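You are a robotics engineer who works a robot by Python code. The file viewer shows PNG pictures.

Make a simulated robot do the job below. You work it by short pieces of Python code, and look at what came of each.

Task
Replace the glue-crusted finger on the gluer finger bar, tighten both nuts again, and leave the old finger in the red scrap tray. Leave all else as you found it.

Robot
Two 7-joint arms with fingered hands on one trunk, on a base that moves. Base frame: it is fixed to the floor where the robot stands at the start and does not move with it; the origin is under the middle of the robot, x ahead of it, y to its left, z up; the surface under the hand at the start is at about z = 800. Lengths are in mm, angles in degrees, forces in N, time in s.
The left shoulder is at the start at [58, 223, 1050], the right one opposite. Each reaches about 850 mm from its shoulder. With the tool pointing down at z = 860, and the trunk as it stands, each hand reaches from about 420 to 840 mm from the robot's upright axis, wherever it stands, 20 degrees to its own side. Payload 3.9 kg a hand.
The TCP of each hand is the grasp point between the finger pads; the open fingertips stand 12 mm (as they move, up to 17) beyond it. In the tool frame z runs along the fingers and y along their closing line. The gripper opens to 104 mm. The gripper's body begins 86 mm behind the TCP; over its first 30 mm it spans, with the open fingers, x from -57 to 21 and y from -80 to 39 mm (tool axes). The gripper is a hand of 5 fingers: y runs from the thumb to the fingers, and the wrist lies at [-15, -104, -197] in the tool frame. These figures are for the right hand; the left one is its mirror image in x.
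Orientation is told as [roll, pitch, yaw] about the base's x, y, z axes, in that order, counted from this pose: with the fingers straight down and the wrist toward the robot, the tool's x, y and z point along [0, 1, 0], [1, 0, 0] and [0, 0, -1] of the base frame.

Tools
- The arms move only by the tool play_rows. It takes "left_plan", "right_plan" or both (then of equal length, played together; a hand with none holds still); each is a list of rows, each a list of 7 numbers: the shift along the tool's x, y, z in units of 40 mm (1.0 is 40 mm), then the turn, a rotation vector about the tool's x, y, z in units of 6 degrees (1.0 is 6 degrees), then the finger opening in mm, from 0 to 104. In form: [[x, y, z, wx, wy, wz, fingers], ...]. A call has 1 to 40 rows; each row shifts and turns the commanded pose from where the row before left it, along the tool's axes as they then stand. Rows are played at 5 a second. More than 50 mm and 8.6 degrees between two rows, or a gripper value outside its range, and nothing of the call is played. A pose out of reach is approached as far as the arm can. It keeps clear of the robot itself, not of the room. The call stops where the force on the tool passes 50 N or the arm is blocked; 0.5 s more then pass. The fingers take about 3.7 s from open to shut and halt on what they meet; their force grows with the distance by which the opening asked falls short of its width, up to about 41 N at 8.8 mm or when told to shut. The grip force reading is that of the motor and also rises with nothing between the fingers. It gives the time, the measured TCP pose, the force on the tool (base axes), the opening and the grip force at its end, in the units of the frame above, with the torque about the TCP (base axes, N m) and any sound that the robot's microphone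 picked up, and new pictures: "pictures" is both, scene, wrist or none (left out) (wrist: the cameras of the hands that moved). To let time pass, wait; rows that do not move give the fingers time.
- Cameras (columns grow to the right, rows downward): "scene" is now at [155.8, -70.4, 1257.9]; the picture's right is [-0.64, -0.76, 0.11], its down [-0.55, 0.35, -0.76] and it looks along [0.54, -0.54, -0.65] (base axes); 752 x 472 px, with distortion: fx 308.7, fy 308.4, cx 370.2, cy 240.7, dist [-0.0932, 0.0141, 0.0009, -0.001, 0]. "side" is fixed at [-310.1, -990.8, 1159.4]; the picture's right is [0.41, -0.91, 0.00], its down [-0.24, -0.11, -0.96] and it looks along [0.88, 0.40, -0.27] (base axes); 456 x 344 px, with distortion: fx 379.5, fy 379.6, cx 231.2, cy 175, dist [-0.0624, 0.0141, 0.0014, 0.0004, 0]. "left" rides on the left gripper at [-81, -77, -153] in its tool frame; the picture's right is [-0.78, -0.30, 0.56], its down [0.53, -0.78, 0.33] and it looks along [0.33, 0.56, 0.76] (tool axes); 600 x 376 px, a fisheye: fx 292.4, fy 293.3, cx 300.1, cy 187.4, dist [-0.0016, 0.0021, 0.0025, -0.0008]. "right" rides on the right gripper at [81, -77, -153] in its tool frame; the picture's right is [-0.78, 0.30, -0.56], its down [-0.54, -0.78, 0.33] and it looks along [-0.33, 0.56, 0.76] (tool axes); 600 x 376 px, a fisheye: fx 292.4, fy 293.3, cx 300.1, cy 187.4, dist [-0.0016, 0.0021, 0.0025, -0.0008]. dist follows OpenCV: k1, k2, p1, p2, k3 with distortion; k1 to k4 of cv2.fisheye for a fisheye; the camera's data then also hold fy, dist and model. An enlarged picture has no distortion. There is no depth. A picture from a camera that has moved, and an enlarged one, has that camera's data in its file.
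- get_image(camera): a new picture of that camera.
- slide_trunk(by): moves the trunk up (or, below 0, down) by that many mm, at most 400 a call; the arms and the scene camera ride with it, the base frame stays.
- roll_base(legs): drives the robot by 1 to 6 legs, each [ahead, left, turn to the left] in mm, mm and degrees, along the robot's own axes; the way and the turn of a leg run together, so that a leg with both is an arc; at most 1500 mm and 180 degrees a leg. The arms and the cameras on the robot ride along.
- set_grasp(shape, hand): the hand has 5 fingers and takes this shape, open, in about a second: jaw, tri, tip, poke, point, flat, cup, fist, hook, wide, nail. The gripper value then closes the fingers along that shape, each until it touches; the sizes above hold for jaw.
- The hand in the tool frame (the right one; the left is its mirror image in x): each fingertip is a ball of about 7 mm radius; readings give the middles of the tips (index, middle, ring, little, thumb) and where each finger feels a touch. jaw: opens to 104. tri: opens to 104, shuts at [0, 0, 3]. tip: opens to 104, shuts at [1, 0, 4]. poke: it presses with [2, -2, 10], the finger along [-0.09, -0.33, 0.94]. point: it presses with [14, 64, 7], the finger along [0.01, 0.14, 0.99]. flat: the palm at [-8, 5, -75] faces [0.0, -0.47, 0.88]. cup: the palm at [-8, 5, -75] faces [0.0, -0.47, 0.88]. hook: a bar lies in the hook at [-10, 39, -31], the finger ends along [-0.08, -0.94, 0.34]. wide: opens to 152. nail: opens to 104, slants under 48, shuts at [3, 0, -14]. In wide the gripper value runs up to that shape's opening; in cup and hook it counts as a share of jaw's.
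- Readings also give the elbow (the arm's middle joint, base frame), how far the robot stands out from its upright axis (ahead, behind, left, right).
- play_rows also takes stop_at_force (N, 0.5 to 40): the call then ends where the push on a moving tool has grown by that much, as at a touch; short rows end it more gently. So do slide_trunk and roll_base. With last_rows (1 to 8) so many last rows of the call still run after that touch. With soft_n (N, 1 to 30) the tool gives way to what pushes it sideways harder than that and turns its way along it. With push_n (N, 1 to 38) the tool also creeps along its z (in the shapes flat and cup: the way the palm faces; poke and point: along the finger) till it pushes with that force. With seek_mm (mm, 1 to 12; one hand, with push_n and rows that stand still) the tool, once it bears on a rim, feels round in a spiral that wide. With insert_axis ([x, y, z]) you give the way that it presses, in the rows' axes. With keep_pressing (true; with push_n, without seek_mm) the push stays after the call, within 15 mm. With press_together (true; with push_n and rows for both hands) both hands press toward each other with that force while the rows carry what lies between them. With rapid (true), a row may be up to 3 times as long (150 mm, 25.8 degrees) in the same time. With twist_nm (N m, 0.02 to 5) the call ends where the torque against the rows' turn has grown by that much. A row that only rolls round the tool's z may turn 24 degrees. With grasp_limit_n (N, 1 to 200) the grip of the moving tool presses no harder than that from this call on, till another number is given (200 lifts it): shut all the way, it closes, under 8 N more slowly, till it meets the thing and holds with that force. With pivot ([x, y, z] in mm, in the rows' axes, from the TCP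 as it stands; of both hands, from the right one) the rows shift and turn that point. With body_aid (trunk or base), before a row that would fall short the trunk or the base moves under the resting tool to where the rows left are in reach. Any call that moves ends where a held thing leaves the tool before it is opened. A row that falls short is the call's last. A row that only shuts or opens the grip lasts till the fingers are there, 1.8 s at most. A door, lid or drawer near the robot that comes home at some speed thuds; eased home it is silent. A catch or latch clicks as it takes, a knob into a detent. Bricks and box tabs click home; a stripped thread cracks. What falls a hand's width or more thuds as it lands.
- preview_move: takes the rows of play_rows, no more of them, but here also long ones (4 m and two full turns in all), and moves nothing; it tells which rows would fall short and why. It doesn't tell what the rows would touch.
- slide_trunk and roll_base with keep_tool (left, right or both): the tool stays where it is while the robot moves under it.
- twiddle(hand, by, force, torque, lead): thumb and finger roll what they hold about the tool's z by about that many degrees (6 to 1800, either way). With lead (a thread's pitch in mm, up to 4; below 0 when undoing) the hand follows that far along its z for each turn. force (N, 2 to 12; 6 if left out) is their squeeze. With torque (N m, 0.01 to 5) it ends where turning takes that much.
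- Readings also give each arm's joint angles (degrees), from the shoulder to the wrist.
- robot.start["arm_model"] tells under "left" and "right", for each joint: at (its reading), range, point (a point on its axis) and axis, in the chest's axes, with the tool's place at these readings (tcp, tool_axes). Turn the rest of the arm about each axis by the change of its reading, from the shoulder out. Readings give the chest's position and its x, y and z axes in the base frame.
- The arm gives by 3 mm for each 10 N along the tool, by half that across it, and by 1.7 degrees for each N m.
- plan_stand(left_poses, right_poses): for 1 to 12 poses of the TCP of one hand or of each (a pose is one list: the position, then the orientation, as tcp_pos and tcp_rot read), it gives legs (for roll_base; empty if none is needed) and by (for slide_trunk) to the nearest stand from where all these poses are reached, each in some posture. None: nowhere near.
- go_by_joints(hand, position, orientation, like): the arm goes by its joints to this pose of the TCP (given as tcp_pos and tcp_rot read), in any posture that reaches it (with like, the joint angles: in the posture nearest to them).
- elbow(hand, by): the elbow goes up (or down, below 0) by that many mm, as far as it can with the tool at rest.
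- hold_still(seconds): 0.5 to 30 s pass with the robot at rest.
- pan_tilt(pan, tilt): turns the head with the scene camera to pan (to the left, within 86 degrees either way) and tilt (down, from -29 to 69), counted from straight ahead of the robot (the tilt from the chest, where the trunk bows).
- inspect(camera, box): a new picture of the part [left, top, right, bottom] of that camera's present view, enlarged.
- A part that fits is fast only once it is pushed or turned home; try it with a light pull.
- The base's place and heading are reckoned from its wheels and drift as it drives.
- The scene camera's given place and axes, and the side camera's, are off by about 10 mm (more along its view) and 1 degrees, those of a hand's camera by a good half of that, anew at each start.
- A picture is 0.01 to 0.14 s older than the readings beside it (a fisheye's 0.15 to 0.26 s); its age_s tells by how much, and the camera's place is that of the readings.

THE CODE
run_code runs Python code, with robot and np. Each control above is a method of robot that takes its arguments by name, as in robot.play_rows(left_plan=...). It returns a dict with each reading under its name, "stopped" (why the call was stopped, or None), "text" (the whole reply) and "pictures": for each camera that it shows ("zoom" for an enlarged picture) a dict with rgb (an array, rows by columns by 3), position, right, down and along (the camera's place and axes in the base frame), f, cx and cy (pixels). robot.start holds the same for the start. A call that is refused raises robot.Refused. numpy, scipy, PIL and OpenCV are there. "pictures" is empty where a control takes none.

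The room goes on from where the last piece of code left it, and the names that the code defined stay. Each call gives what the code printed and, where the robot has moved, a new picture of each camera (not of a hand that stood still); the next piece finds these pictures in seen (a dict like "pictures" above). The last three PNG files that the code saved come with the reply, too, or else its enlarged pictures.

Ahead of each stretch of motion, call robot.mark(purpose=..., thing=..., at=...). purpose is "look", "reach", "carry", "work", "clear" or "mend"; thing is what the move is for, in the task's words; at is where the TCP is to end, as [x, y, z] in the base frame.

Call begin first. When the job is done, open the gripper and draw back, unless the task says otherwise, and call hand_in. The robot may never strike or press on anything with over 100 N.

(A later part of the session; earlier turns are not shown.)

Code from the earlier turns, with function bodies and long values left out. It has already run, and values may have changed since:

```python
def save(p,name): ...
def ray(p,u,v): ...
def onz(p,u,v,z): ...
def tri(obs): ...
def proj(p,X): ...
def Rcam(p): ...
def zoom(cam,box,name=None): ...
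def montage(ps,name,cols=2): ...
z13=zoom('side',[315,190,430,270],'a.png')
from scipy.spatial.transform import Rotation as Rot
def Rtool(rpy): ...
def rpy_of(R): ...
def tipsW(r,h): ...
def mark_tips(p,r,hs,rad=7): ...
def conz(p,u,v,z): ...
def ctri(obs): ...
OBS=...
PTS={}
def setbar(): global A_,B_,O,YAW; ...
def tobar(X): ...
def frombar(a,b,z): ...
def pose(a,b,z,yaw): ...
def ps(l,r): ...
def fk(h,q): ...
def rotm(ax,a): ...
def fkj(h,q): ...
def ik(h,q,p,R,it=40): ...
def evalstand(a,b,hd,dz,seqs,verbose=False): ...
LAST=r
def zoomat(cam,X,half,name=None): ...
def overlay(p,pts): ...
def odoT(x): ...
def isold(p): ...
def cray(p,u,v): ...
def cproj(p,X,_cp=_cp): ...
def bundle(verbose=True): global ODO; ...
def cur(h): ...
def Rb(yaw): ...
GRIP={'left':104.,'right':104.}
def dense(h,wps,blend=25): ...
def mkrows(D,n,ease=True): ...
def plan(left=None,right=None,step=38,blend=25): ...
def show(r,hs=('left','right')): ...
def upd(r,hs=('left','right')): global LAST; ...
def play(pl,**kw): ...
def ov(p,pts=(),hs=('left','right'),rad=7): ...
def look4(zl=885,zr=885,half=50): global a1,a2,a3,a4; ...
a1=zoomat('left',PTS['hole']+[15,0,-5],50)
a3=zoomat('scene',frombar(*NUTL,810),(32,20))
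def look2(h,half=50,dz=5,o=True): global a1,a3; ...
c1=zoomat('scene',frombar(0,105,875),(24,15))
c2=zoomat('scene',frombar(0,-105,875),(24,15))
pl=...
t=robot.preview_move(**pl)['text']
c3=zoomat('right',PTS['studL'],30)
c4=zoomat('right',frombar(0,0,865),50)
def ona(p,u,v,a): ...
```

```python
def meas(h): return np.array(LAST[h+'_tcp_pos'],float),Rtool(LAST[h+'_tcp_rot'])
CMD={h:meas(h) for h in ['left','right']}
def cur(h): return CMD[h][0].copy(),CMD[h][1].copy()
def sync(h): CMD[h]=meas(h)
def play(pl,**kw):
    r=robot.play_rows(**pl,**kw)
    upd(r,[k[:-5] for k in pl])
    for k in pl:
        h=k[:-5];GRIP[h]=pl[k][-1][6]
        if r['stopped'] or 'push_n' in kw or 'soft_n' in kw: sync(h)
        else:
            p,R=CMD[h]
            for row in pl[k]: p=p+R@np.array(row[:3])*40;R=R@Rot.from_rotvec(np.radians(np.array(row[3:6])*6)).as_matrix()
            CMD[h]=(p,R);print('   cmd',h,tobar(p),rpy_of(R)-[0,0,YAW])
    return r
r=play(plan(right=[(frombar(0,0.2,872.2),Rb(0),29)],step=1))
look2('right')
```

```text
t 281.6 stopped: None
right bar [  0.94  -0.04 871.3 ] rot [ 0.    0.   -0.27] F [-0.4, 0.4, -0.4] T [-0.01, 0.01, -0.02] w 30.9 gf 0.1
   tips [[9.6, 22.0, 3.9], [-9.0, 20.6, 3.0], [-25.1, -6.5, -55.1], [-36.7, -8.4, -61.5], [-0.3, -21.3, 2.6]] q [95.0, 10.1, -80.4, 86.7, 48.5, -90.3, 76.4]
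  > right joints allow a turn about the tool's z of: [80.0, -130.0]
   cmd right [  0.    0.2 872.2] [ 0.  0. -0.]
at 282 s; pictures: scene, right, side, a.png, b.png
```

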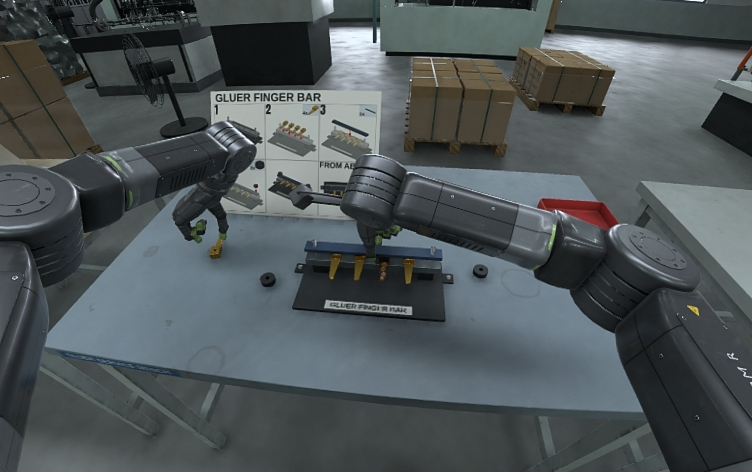

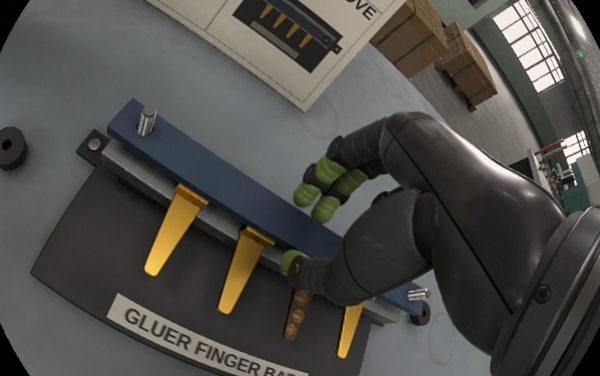

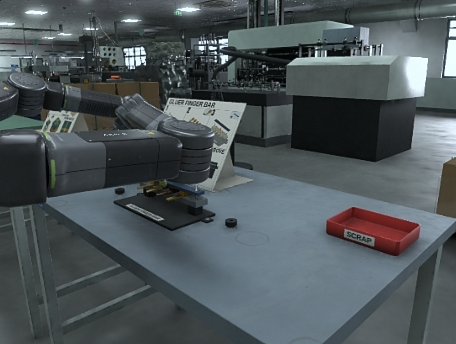

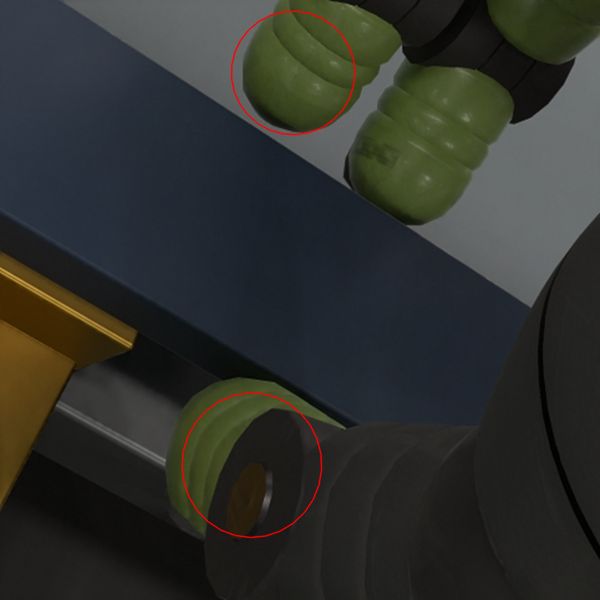

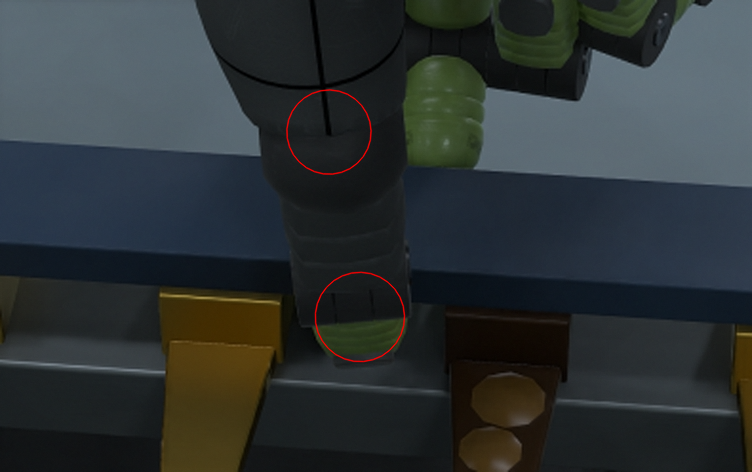

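```python
r=play({'right_plan':[[0,0,0,0,0,0,0]]},grasp_limit_n=18)
STRIP_POSE=cur('right');STRIP_MEAS=meas('right')
BOXL=[95,75,195,175];BOXR=[390,265,450,325]
def striplook():
    global s1,s2,s3,s4,s5
    s1=zoom('right',BOXL);s2=zoom('right',BOXR)
    s3=zoomat('scene',frombar(0,110,885),(24,15));s4=zoomat('scene',frombar(0,-110,885),(24,15))
    s5=zoomat('side',frombar(0,0,880),(40,30),'c.png')
    montage([s1,s2],'a.png');montage([s3,s4],'b.png',1)
striplook();SREF=(s1,s2,s3,s4,s5)
```

```text
t 283.2 stopped: None
right bar [ -0.04   0.01 872.6 ] rot [-0.1   0.   -0.27] F [1.4, 0.6, 0.4] T [0.0, 0.01, 0.03] w 19.5 gf 18.0
   tips [[9.4, 14.5, 3.9], [-8.5, 15.5, 2.3], [-24.9, -6.8, -61.7], [-35.9, -7.4, -67.1], [0.2, -19.5, 1.9]] q [95.0, 9.9, -80.4, 86.5, 48.4, -90.3, 76.3]
  > left_mean force: [0.09, 0.11, -0.04]
  > right_mean force: [0.19, -0.13, 0.01]
  > right_touch: [[9.1, 9.8, 4.0], [-9.1, 10.5, 4.0], -, -, [-0.1, -14.5, 1.1]]
  > right joints allow a turn about the tool's z of: [80.0, -130.0]
   cmd right [  0.    0.2 872.2] [ 0.  0. -0.]
at 283 s; pictures: scene, right, side, c.png, a.png, b.png
```

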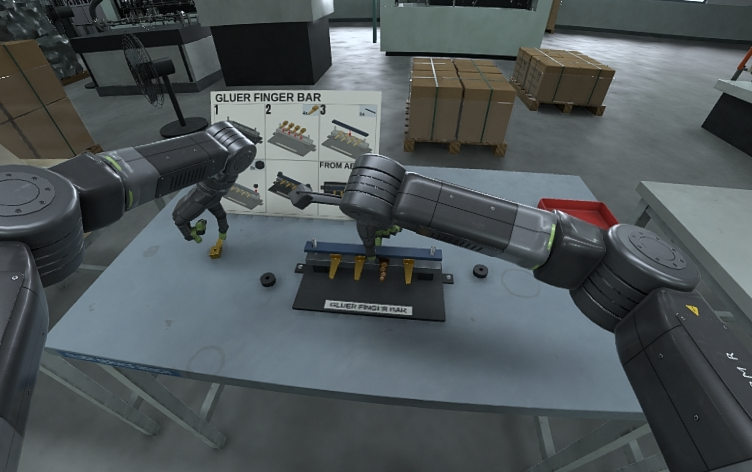

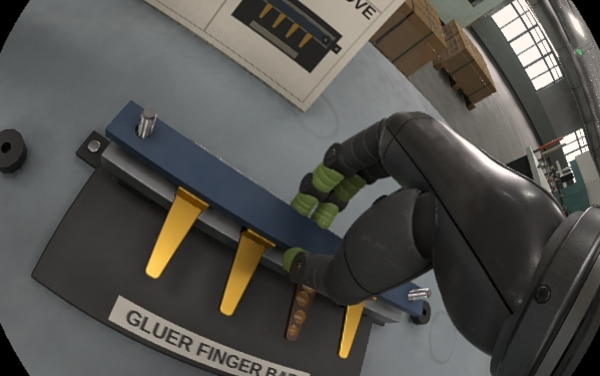

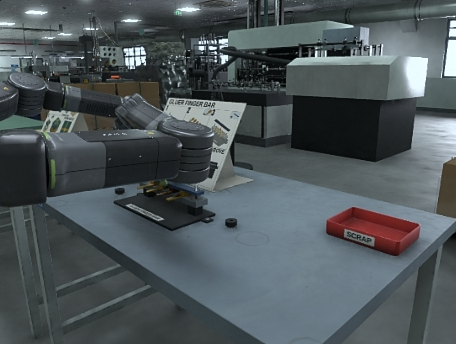

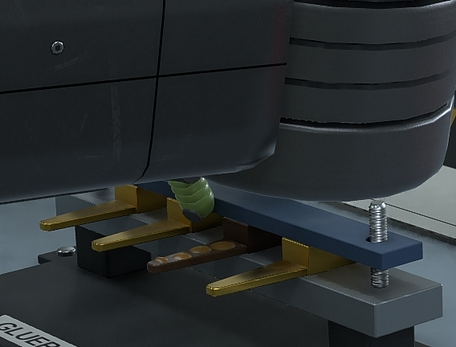

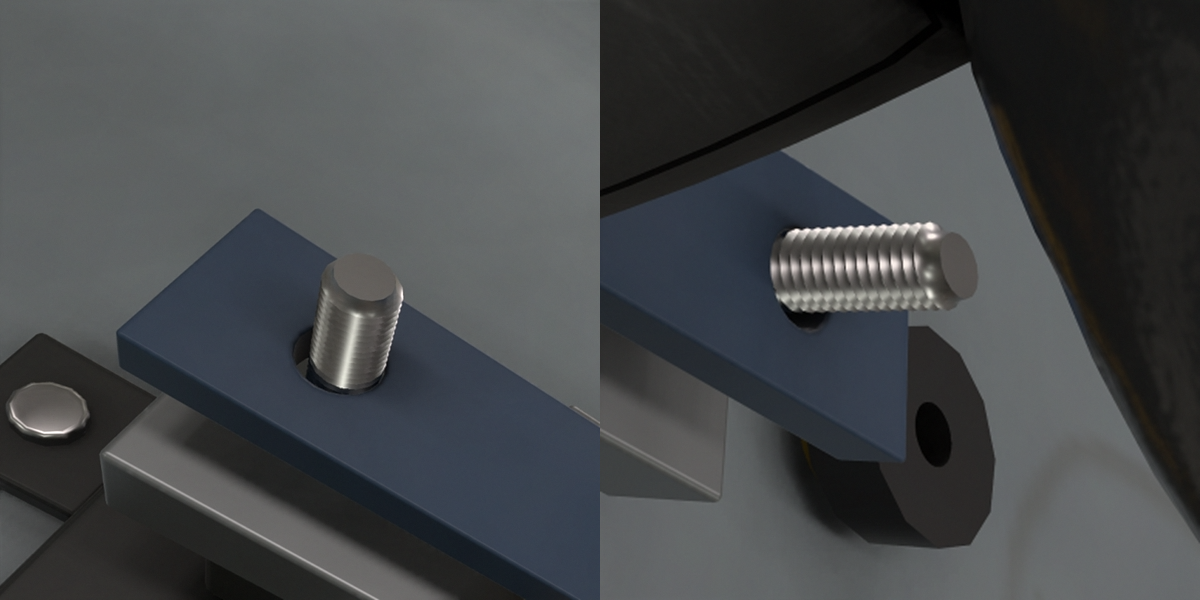

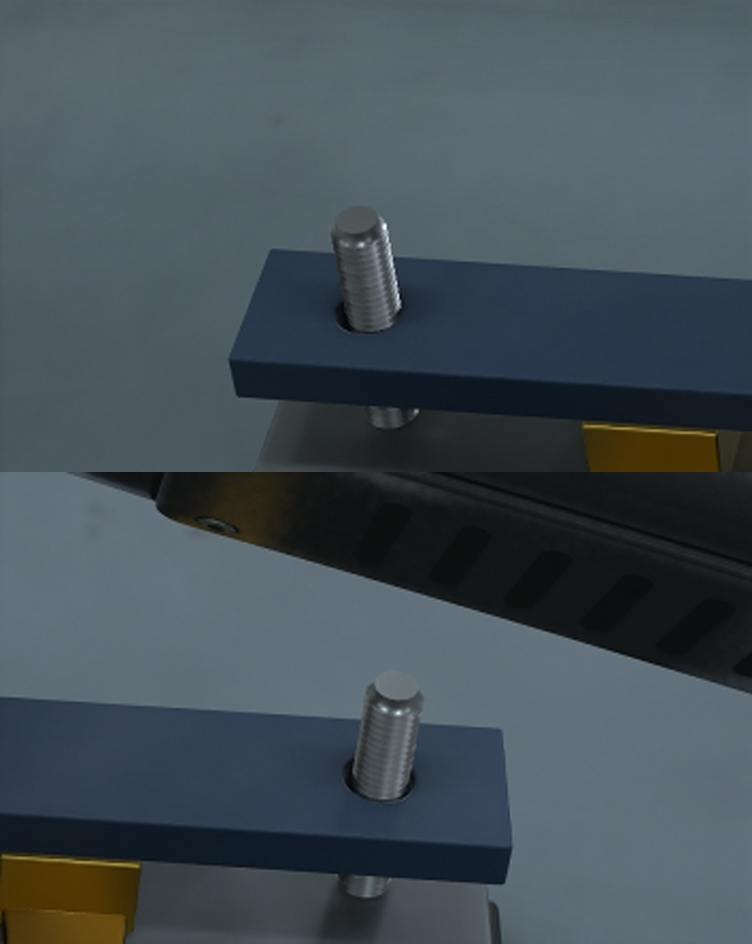

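```python
robot.mark(purpose='carry',thing='clamp strip',at=list(map(float,frombar(-85,-168,814))))
r=play(plan(right=[(cur('right')[0]+[0,0,31],None,0)],step=4),stop_at_force=8)
striplook()
```

```text
t 285.6 stopped: None
right bar [ -0.77  -0.05 903.5 ] rot [-0.1   0.   -0.27] F [-0.9, -1.0, -1.2] T [0.04, -0.02, -0.03] w 19.1 gf 17.2
   tips [[9.4, 14.5, 3.9], [-8.5, 15.5, 2.3], [-25.2, -4.4, -66.1], [-37.4, -6.0, -70.9], [0.2, -19.5, 1.9]] q [98.1, 9.6, -78.9, 85.9, 51.3, -92.2, 75.1]
  > right_touch: [[9.0, 10.2, 4.3], [-8.1, 9.8, 3.5], -, -, [-0.1, -13.9, 1.5]]
  > right joints allow a turn about the tool's z of: [80.0, -130.0]
   cmd right [  0.    0.2 903.2] [ 0.  0. -0.]
at 286 s; pictures: scene, right, side, c.png, a.png, b.png
```

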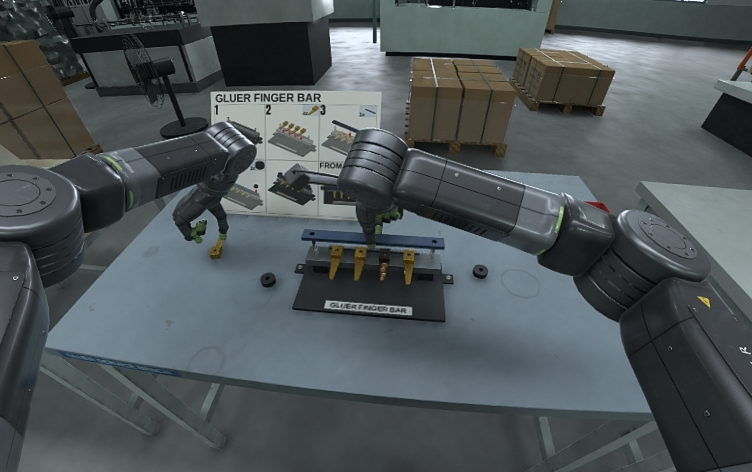

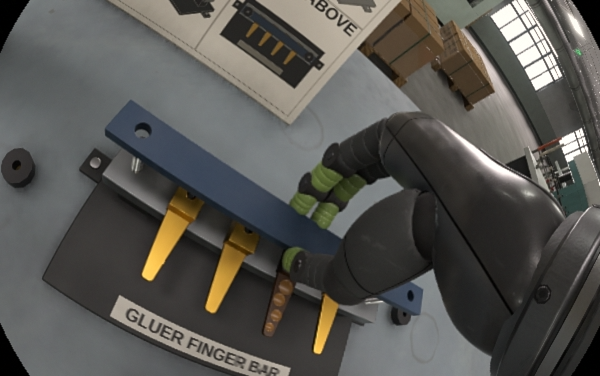

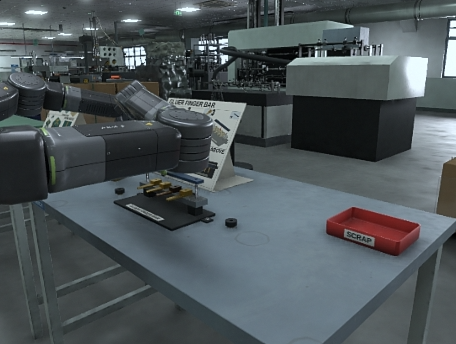

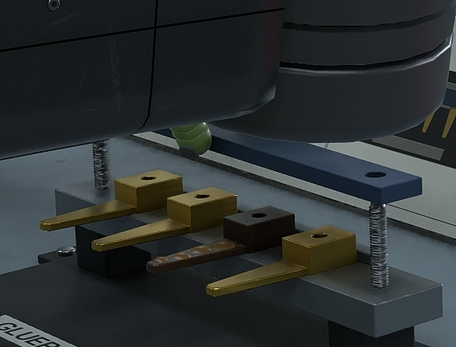

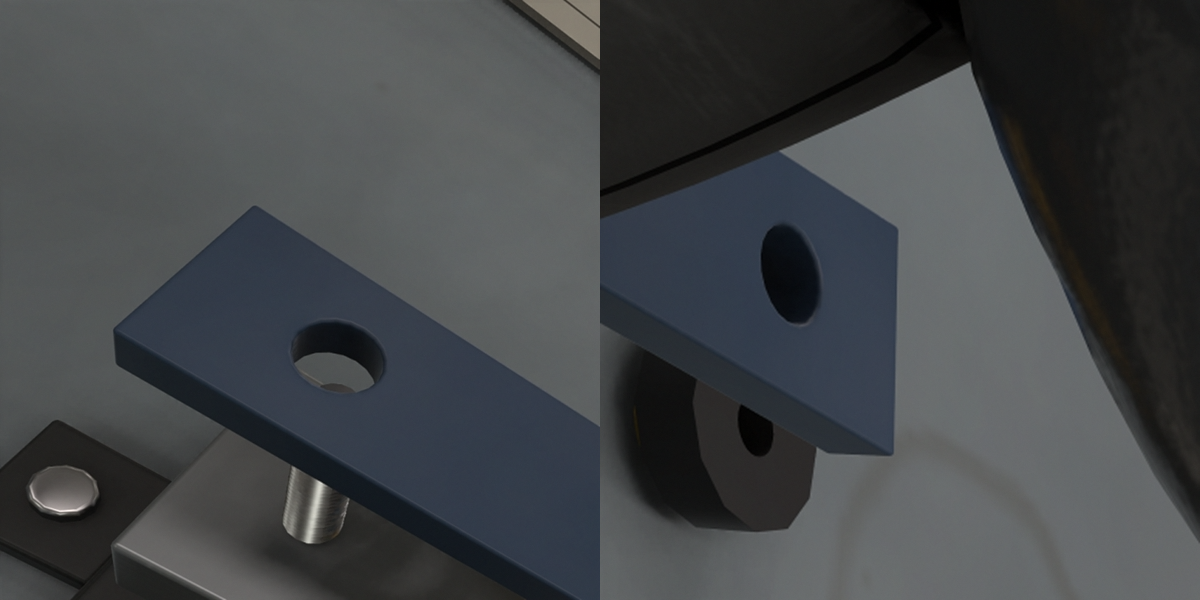

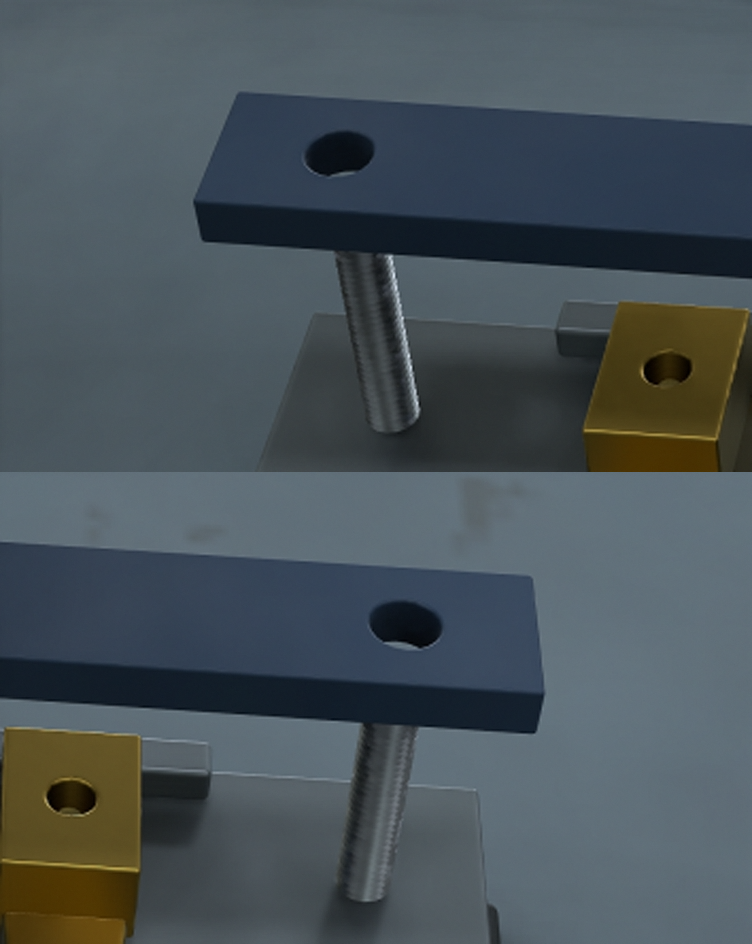

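```python
print('holeL',tobar(ctri([(s1,338,356),(s3,339,153)])[0]),'holeR',tobar(ctri([(s2,191,274),(s4,406,153)])[0]))
SREF2=(s1,s2,s3,s4,s5)
def tilt(R,da=0,db=0): return Rot.from_rotvec(np.radians(da*A_+db*B_)).as_matrix()@R
Rr=tilt(Rb(0),2.0)
pl=plan(right=[(frombar(-35,-20,912),Rb(0),0),(frombar(-85,-150,900),Rr,0),(frombar(-84,-168,870),Rr,0),(frombar(-84,-168,823),Rr,0)],step=25,blend=20)
t=robot.preview_move(**pl)['text'];print(t);assert 'every row' in t
r=play(pl)
assert r['stopped'] is None
r=play(plan(right=[(cur('right')[0]-[0,0,13],None,0)],step=1.5),stop_at_force=2.5)
s1=zoom('right',BOXL);s2=zoom('right',BOXR);montage([s1,s2],'a.png')
s3=zoomat('scene',frombar(-84,-168,810),(90,56),'b.png');s5=zoomat('side',frombar(-84,-168,810),(60,45),'c.png')
```

```text
holeL [ -0.63 112.02 902.53] holeR [  -0.74 -111.84  901.69]
every row is in reach
right fingertips at the last pose, as now bent (base frame): [[403.0, -560.0, 819.0], [397.0, -577.0, 820.0], [372.0, -587.0, 888.0], [366.0, -598.0, 892.0], [368.0, -556.0, 821.0]]
t 288.7 stopped: None
right bar [ -84.66 -167.77  822.6 ] rot [ 2.2  -0.1  -0.47] F [0.1, 0.8, -0.8] T [-0.02, 0.02, -0.04] w 19.1 gf 18.0
   tips [[9.4, 14.5, 3.9], [-8.5, 15.5, 2.3], [-25.2, -4.4, -66.1], [-37.4, -6.0, -70.9], [0.2, -19.5, 1.9]] q [84.7, 43.7, -79.0, 123.5, 44.8, -88.4, 80.9]
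  > right_touch: [[8.4, 9.4, 3.6], [-9.4, 9.7, 3.6], -, -, [0.0, -14.0, 2.0]]
  > right joints allow a turn about the tool's z of: [100.0, -230.0]
   cmd right [ -84. -168.  823.] [ 2.  0. -0.]
t 291.1 stopped: stopped in row 9 (right hand): the force on the tool changed by as much as was asked; the commanded pose now lies on the row's line, as far along as the tool got
right bar [ -85.18 -168.08  814.  ] rot [ 2.2  -0.1  -0.47] F [0.2, -0.7, 1.0] T [0.0, -0.03, 0.0] w 19.1 gf 18.3
   tips [[9.4, 14.5, 3.9], [-8.5, 15.5, 2.3], [-25.2, -4.4, -66.1], [-37.4, -6.0, -70.9], [0.2, -19.5, 1.9]] q [85.1, 43.9, -81.0, 123.2, 44.1, -87.1, 81.7]
  > right_touch: [[9.3, 10.2, 4.6], [-9.5, 9.6, 2.8], -, -, [-0.5, -14.6, 2.2]]
  > right joints allow a turn about the tool's z of: [100.0, -230.0]
  > stopped in row 9 (right hand): the force on the tool changed by as much as was asked; the commanded pose now lies on the row's line, as far along as the tool got
at 291 s; pictures: scene, right, side, a.png, b.png, c.png
```

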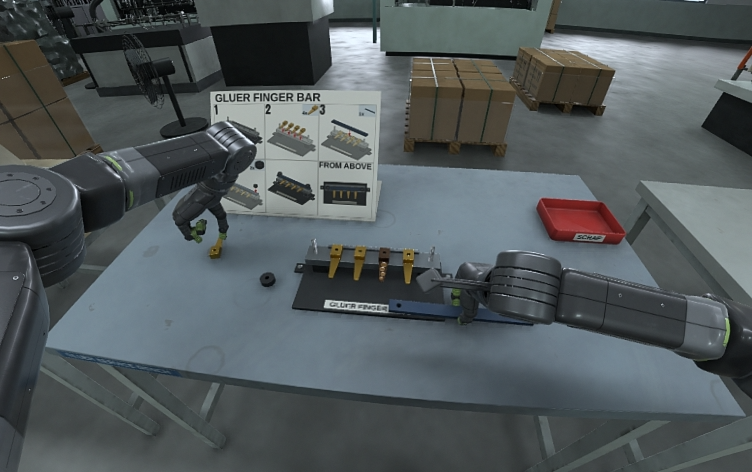

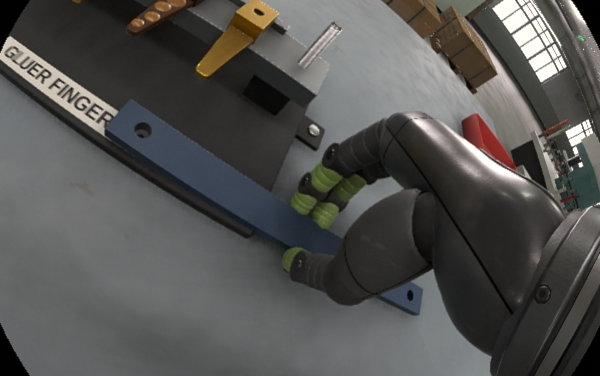

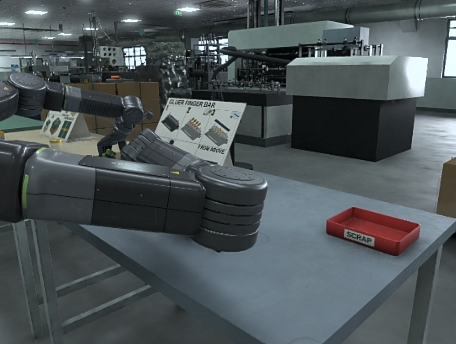

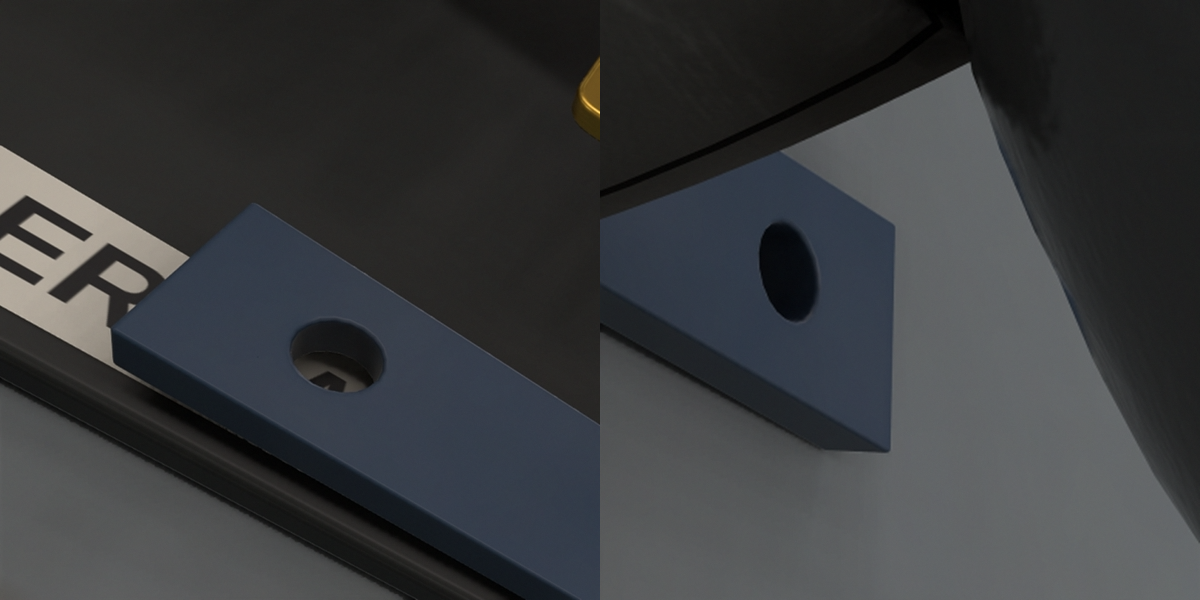

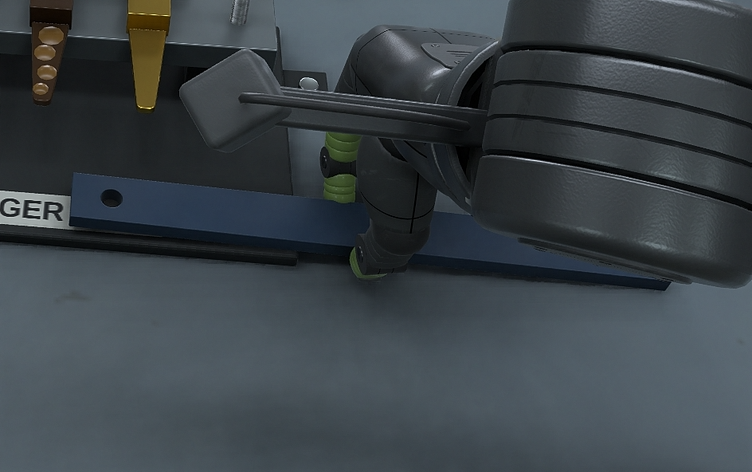

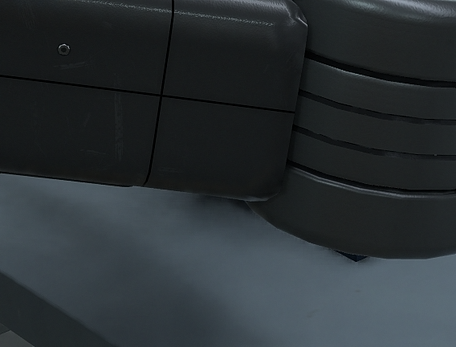

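```python
STRIP_DOWN=meas('right')
f1=zoomat('scene',frombar(-20,-23,858),(40,25),'a.png')
robot.mark(purpose='clear',thing='clamp strip',at=list(map(float,cur('right')[0]+[0,0,50])))
r=play({'right_plan':[[0,0,0,0,0,0,38]]})
robot.mark(purpose='reach',thing='glue-crusted finger',at=list(map(float,frombar(-2,-23,862))))
pl=plan(right=[(cur('right')[0]+[0,0,55],None,38),(frombar(-60,-130,920),Rb(35),34),(frombar(-10,-40,915),Rb(80),30),(frombar(-2,-22.8,885),Rb(90),27)])
t=robot.preview_move(**pl)['text'];print(t);assert 'every row' in t
r=play(pl)
f2=zoomat('right',frombar(-10,-23,865),60);f3=zoomat('scene',frombar(-5,-23,868),(32,20))
save(ov(f2,hs=['right']),'b.png');save(ov(f3,hs=['right']),'c.png')
```

```text
t 292.6 stopped: None
right bar [ -85.25 -167.89  813.8 ] rot [ 2.2  -0.1  -0.47] F [0.2, 0.3, -0.1] T [0.0, -0.01, -0.01] w 39.7 gf 0.0
   tips [[9.4, 26.1, 4.1], [-9.6, 24.7, 3.2], [-25.1, -6.9, -56.0], [-36.4, -8.3, -62.5], [0.6, -26.8, 1.8]] q [85.1, 43.9, -81.0, 123.3, 44.1, -87.0, 81.8]
  > left_mean force: [-0.12, -0.18, 0.11]
  > right_mean force: [0.25, -0.2, 0.28]
  > right joints allow a turn about the tool's z of: [100.0, -230.0]
   cmd right [ -85.18 -168.08  814.  ] [ 2.2  -0.1  -0.47]
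every row is in reach
right fingertips at the last pose, as now bent (base frame): [[516.0, -429.0, 881.0], [533.0, -436.0, 881.0], [536.0, -472.0, 941.0], [546.0, -477.0, 947.0], [506.0, -482.0, 883.0]]
t 296.1 stopped: None
right bar [ -2.74 -22.15 885.4 ] rot [ 0.    0.2  90.23] F [-0.9, 0.4, 0.0] T [-0.01, -0.03, 0.02] w 25.9 gf 0.1
   tips [[7.7, 20.9, 3.9], [-9.1, 21.2, 4.0], [-25.1, -6.9, -56.0], [-36.4, -8.3, -62.5], [-0.4, -21.1, 3.6]] q [91.5, 16.3, -68.1, 67.6, 97.9, -75.8, -39.3]
  > right joints allow a turn about the tool's z of: [180.0, -40.0]
   cmd right [ -2.  -22.8 885. ] [ 0.  0. 90.]
at 296 s; pictures: scene, right, side, a.png, b.png, c.png
```

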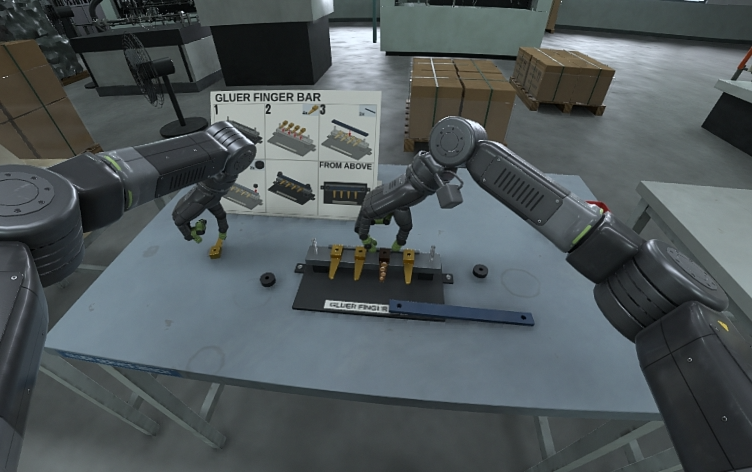

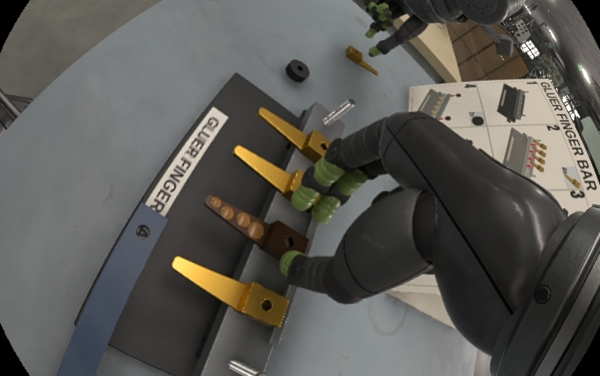

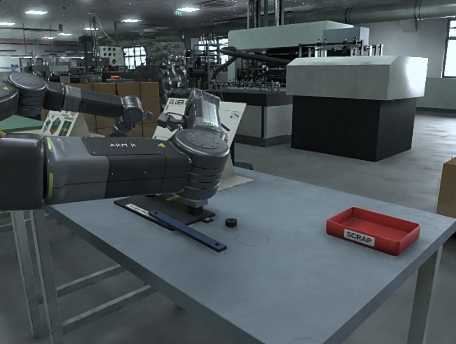

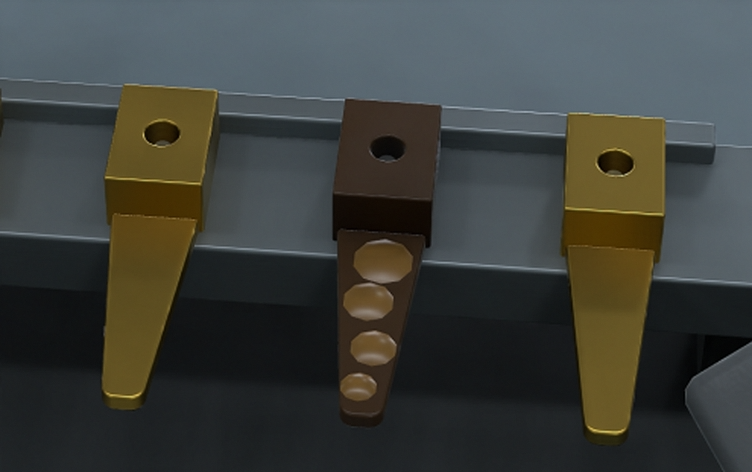

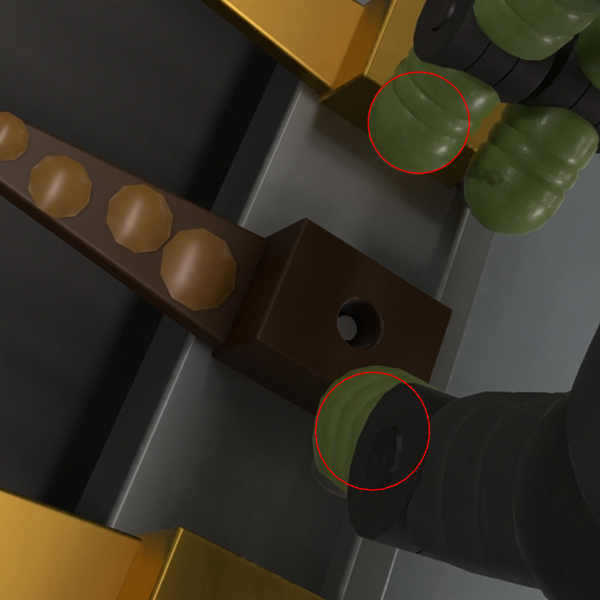

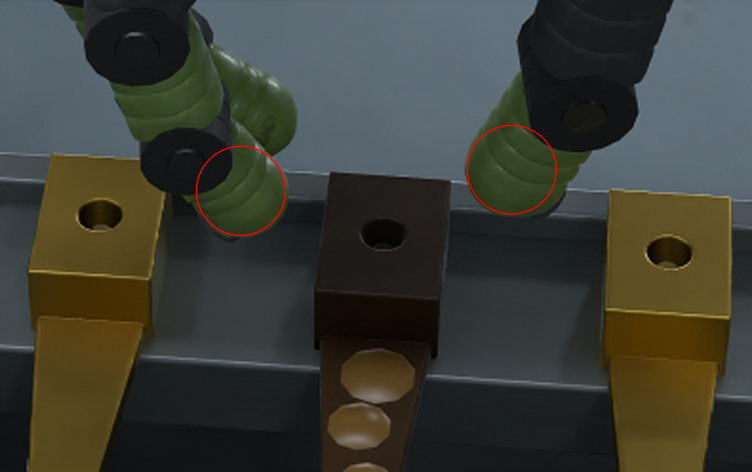

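```python
OBS['h3']=[(f1,388,148),(f2,359,322),(f3,383,234)]
print(tobar(ctri(OBS['h3'])[0]),ctri(OBS['h3'])[1])
print([tobar(conz(f1,*uv,863.5)) for uv in [(162,133),(388,148),(616,163)]],[tobar(conz(f1,*uv,853.5)) for uv in [(122,396),(361,414),(606,432)]])
print('rail',ona(f1,714,143,14.5),ona(f1,714,161,14.5))
H3=tobar(ctri(OBS['h3'])[0])
r=play(plan(right=[(frombar(-1,H3[1],862.5),Rb(90),23.5)],step=5),stop_at_force=5)
assert r['stopped'] is None
r=play({'right_plan':[[0,0,0,0,0,0,0]]},grasp_limit_n=16)
look2('right')
```

```text
[ -0.18 -23.25 863.56] [0.1, 0.0, 0.0]
[array([ -0.15,  22.89, 863.5 ]), array([ -0.2 , -23.26, 863.5 ]), array([ -0.21, -69.17, 863.5 ])] [array([-61.71,  22.83, 853.5 ]), array([-61.8 , -22.84, 853.5 ]), array([-61.78, -68.96, 853.5 ])]
rail [ 14.5  -89.49 856.53] [ 14.5  -89.97 851.34]
t 298.0 stopped: None
right bar [ -1.14 -21.85 864.8 ] rot [-0.3  -0.1  90.23] F [0.1, -0.3, 4.4] T [0.08, -0.09, 0.03] w 23.9 gf 0.0
   tips [[8.6, 19.3, 3.6], [-9.4, 18.6, 4.0], [-25.1, -6.9, -56.0], [-36.4, -8.3, -62.5], [0.6, -20.0, 2.9]] q [89.4, 16.3, -68.3, 67.3, 96.8, -74.1, -40.6]
  > right_touch: [-, [-7.8, 35.1, 1.8], -, -, -]
  > right joints allow a turn about the tool's z of: [180.0, -40.0]
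   cmd right [ -1.   -23.25 862.5 ] [ 0.  0. 90.]
t 299.4 stopped: None
right bar [ -0.79 -22.47 863.2 ] rot [-0.1   0.1  90.13] F [-0.1, 0.8, 0.0] T [0.02, 0.01, -0.03] w 15.8 gf 16.1
   tips [[8.1, 14.0, 3.8], [-9.2, 14.2, 3.3], [-24.4, -6.4, -62.7], [-36.1, -8.5, -67.0], [0.3, -14.5, 3.2]] q [89.3, 16.3, -68.5, 67.3, 96.7, -74.2, -40.5]
  > left_mean force: [0.09, -0.15, -0.25]
  > right_mean force: [-0.06, -0.02, 2.05]
  > right_touch: [[8.1, 10.5, 2.8], [-9.1, 9.6, 3.1], -, -, [0.5, -10.0, 2.6]]
  > right joints allow a turn about the tool's z of: [180.0, -40.0]
   cmd right [ -1.   -23.25 862.5 ] [ 0.  0. 90.]
at 299 s; pictures: scene, right, side, a.png, b.png
```

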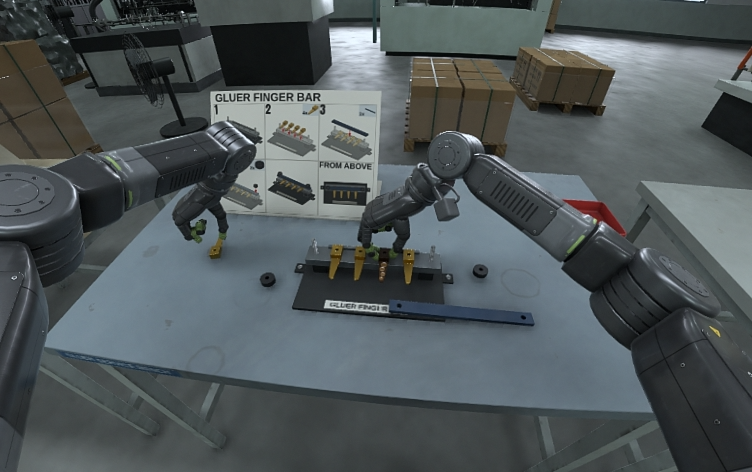

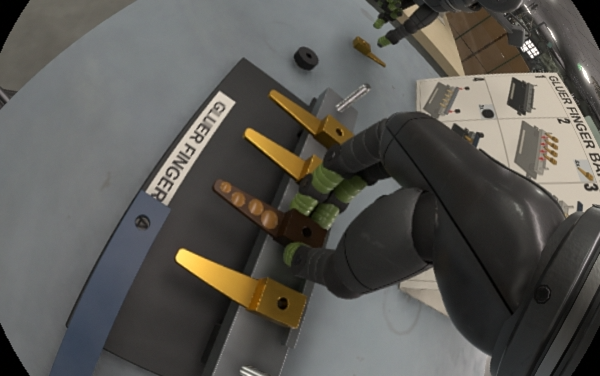

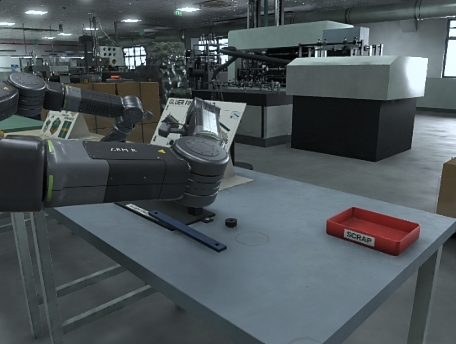

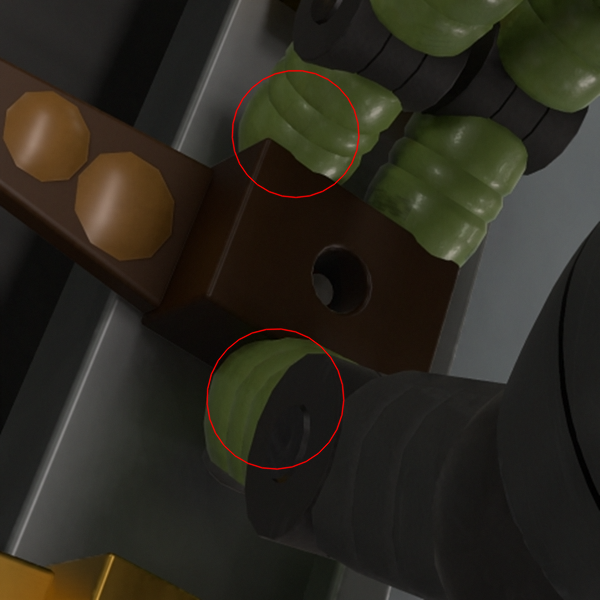

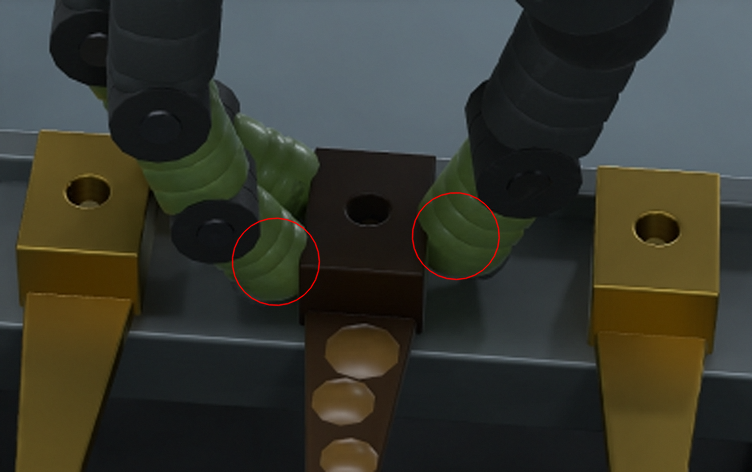

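```python
robot.mark(purpose='carry',thing='glue-crusted finger',at=list(map(float,frombar(190,-470,817))))
sync('left');print(tobar(cur('left')[0]))
ND=PTS['nf_tip']-PTS['hole'];ND[2]=0;ND/=np.linalg.norm(ND);NY=np.degrees(np.arctan2(ND@B_,ND@A_));print(NY)
G=PTS['hole']+3*ND;G[2]=814
r=play(plan(right=[(cur('right')[0]+[0,0,24],None,0)],left=[(G,Rb(NY+90),29)],step=6),stop_at_force=8)
l1=zoomat('left',cur('left')[0]+10*ND-[0,0,3],60);l2=zoomat('scene',cur('left')[0],(32,20));l3=zoomat('scene',frombar(-5,-23,868),(32,20))
save(ov(l1,hs=['left']),'a.png');montage([ov(l2),l3],'b.png',1)
print([tobar(conz(z13,*uv,835)) for uv in [(46,131),(147,82),(417,152),(327,217)]])
```

```text
[ 24.65 353.37 850.5 ]
16.435270132294345
t 301.6 stopped: None
left bar [ 28.47 354.84 813.6 ] rot [  0.2   -0.1  106.73] F [-0.2, 0.1, 0.0] T [-0.01, -0.01, 0.0] w 26.2 gf 0.1
   tips [[-1.3, 21.8, 5.0], [8.9, -4.6, -47.3], [25.1, -6.7, -56.7], [35.8, -8.5, -62.3], [0.1, -22.5, 3.1]] q [109.3, 27.1, -123.2, 51.8, 84.5, -94.8, 125.3]
right bar [ -0.75 -23.42 886.4 ] rot [-0.1   0.2  90.13] F [-0.7, 0.5, -0.5] T [0.04, -0.02, 0.01] w 15.7 gf 15.9
   tips [[8.1, 14.0, 3.8], [-9.2, 14.2, 3.3], [-25.0, -5.6, -65.1], [-36.6, -5.9, -70.8], [0.3, -14.5, 3.2]] q [92.1, 16.4, -68.9, 67.2, 98.7, -75.4, -39.5]
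  > right_touch: [[9.2, 10.5, 3.4], [-9.1, 10.5, 2.7], -, -, [-0.5, -9.9, 2.9]]
  > left joints allow a turn about the tool's z of: [180.0, -20.0]
  > right joints allow a turn about the tool's z of: [180.0, -40.0]
   cmd left [ 25.94 354.34 814.  ] [  0.     0.   106.44]
   cmd right [ -1.   -23.25 886.5 ] [ 0.  0. 90.]
[array([ 141.91, -403.94,  835.  ]), array([ 261.93, -404.7 ,  835.  ]), array([ 262.57, -570.53,  835.  ]), array([ 140.27, -569.22,  835.  ])]
at 302 s; pictures: scene, right, left, side, a.png, b.png
```

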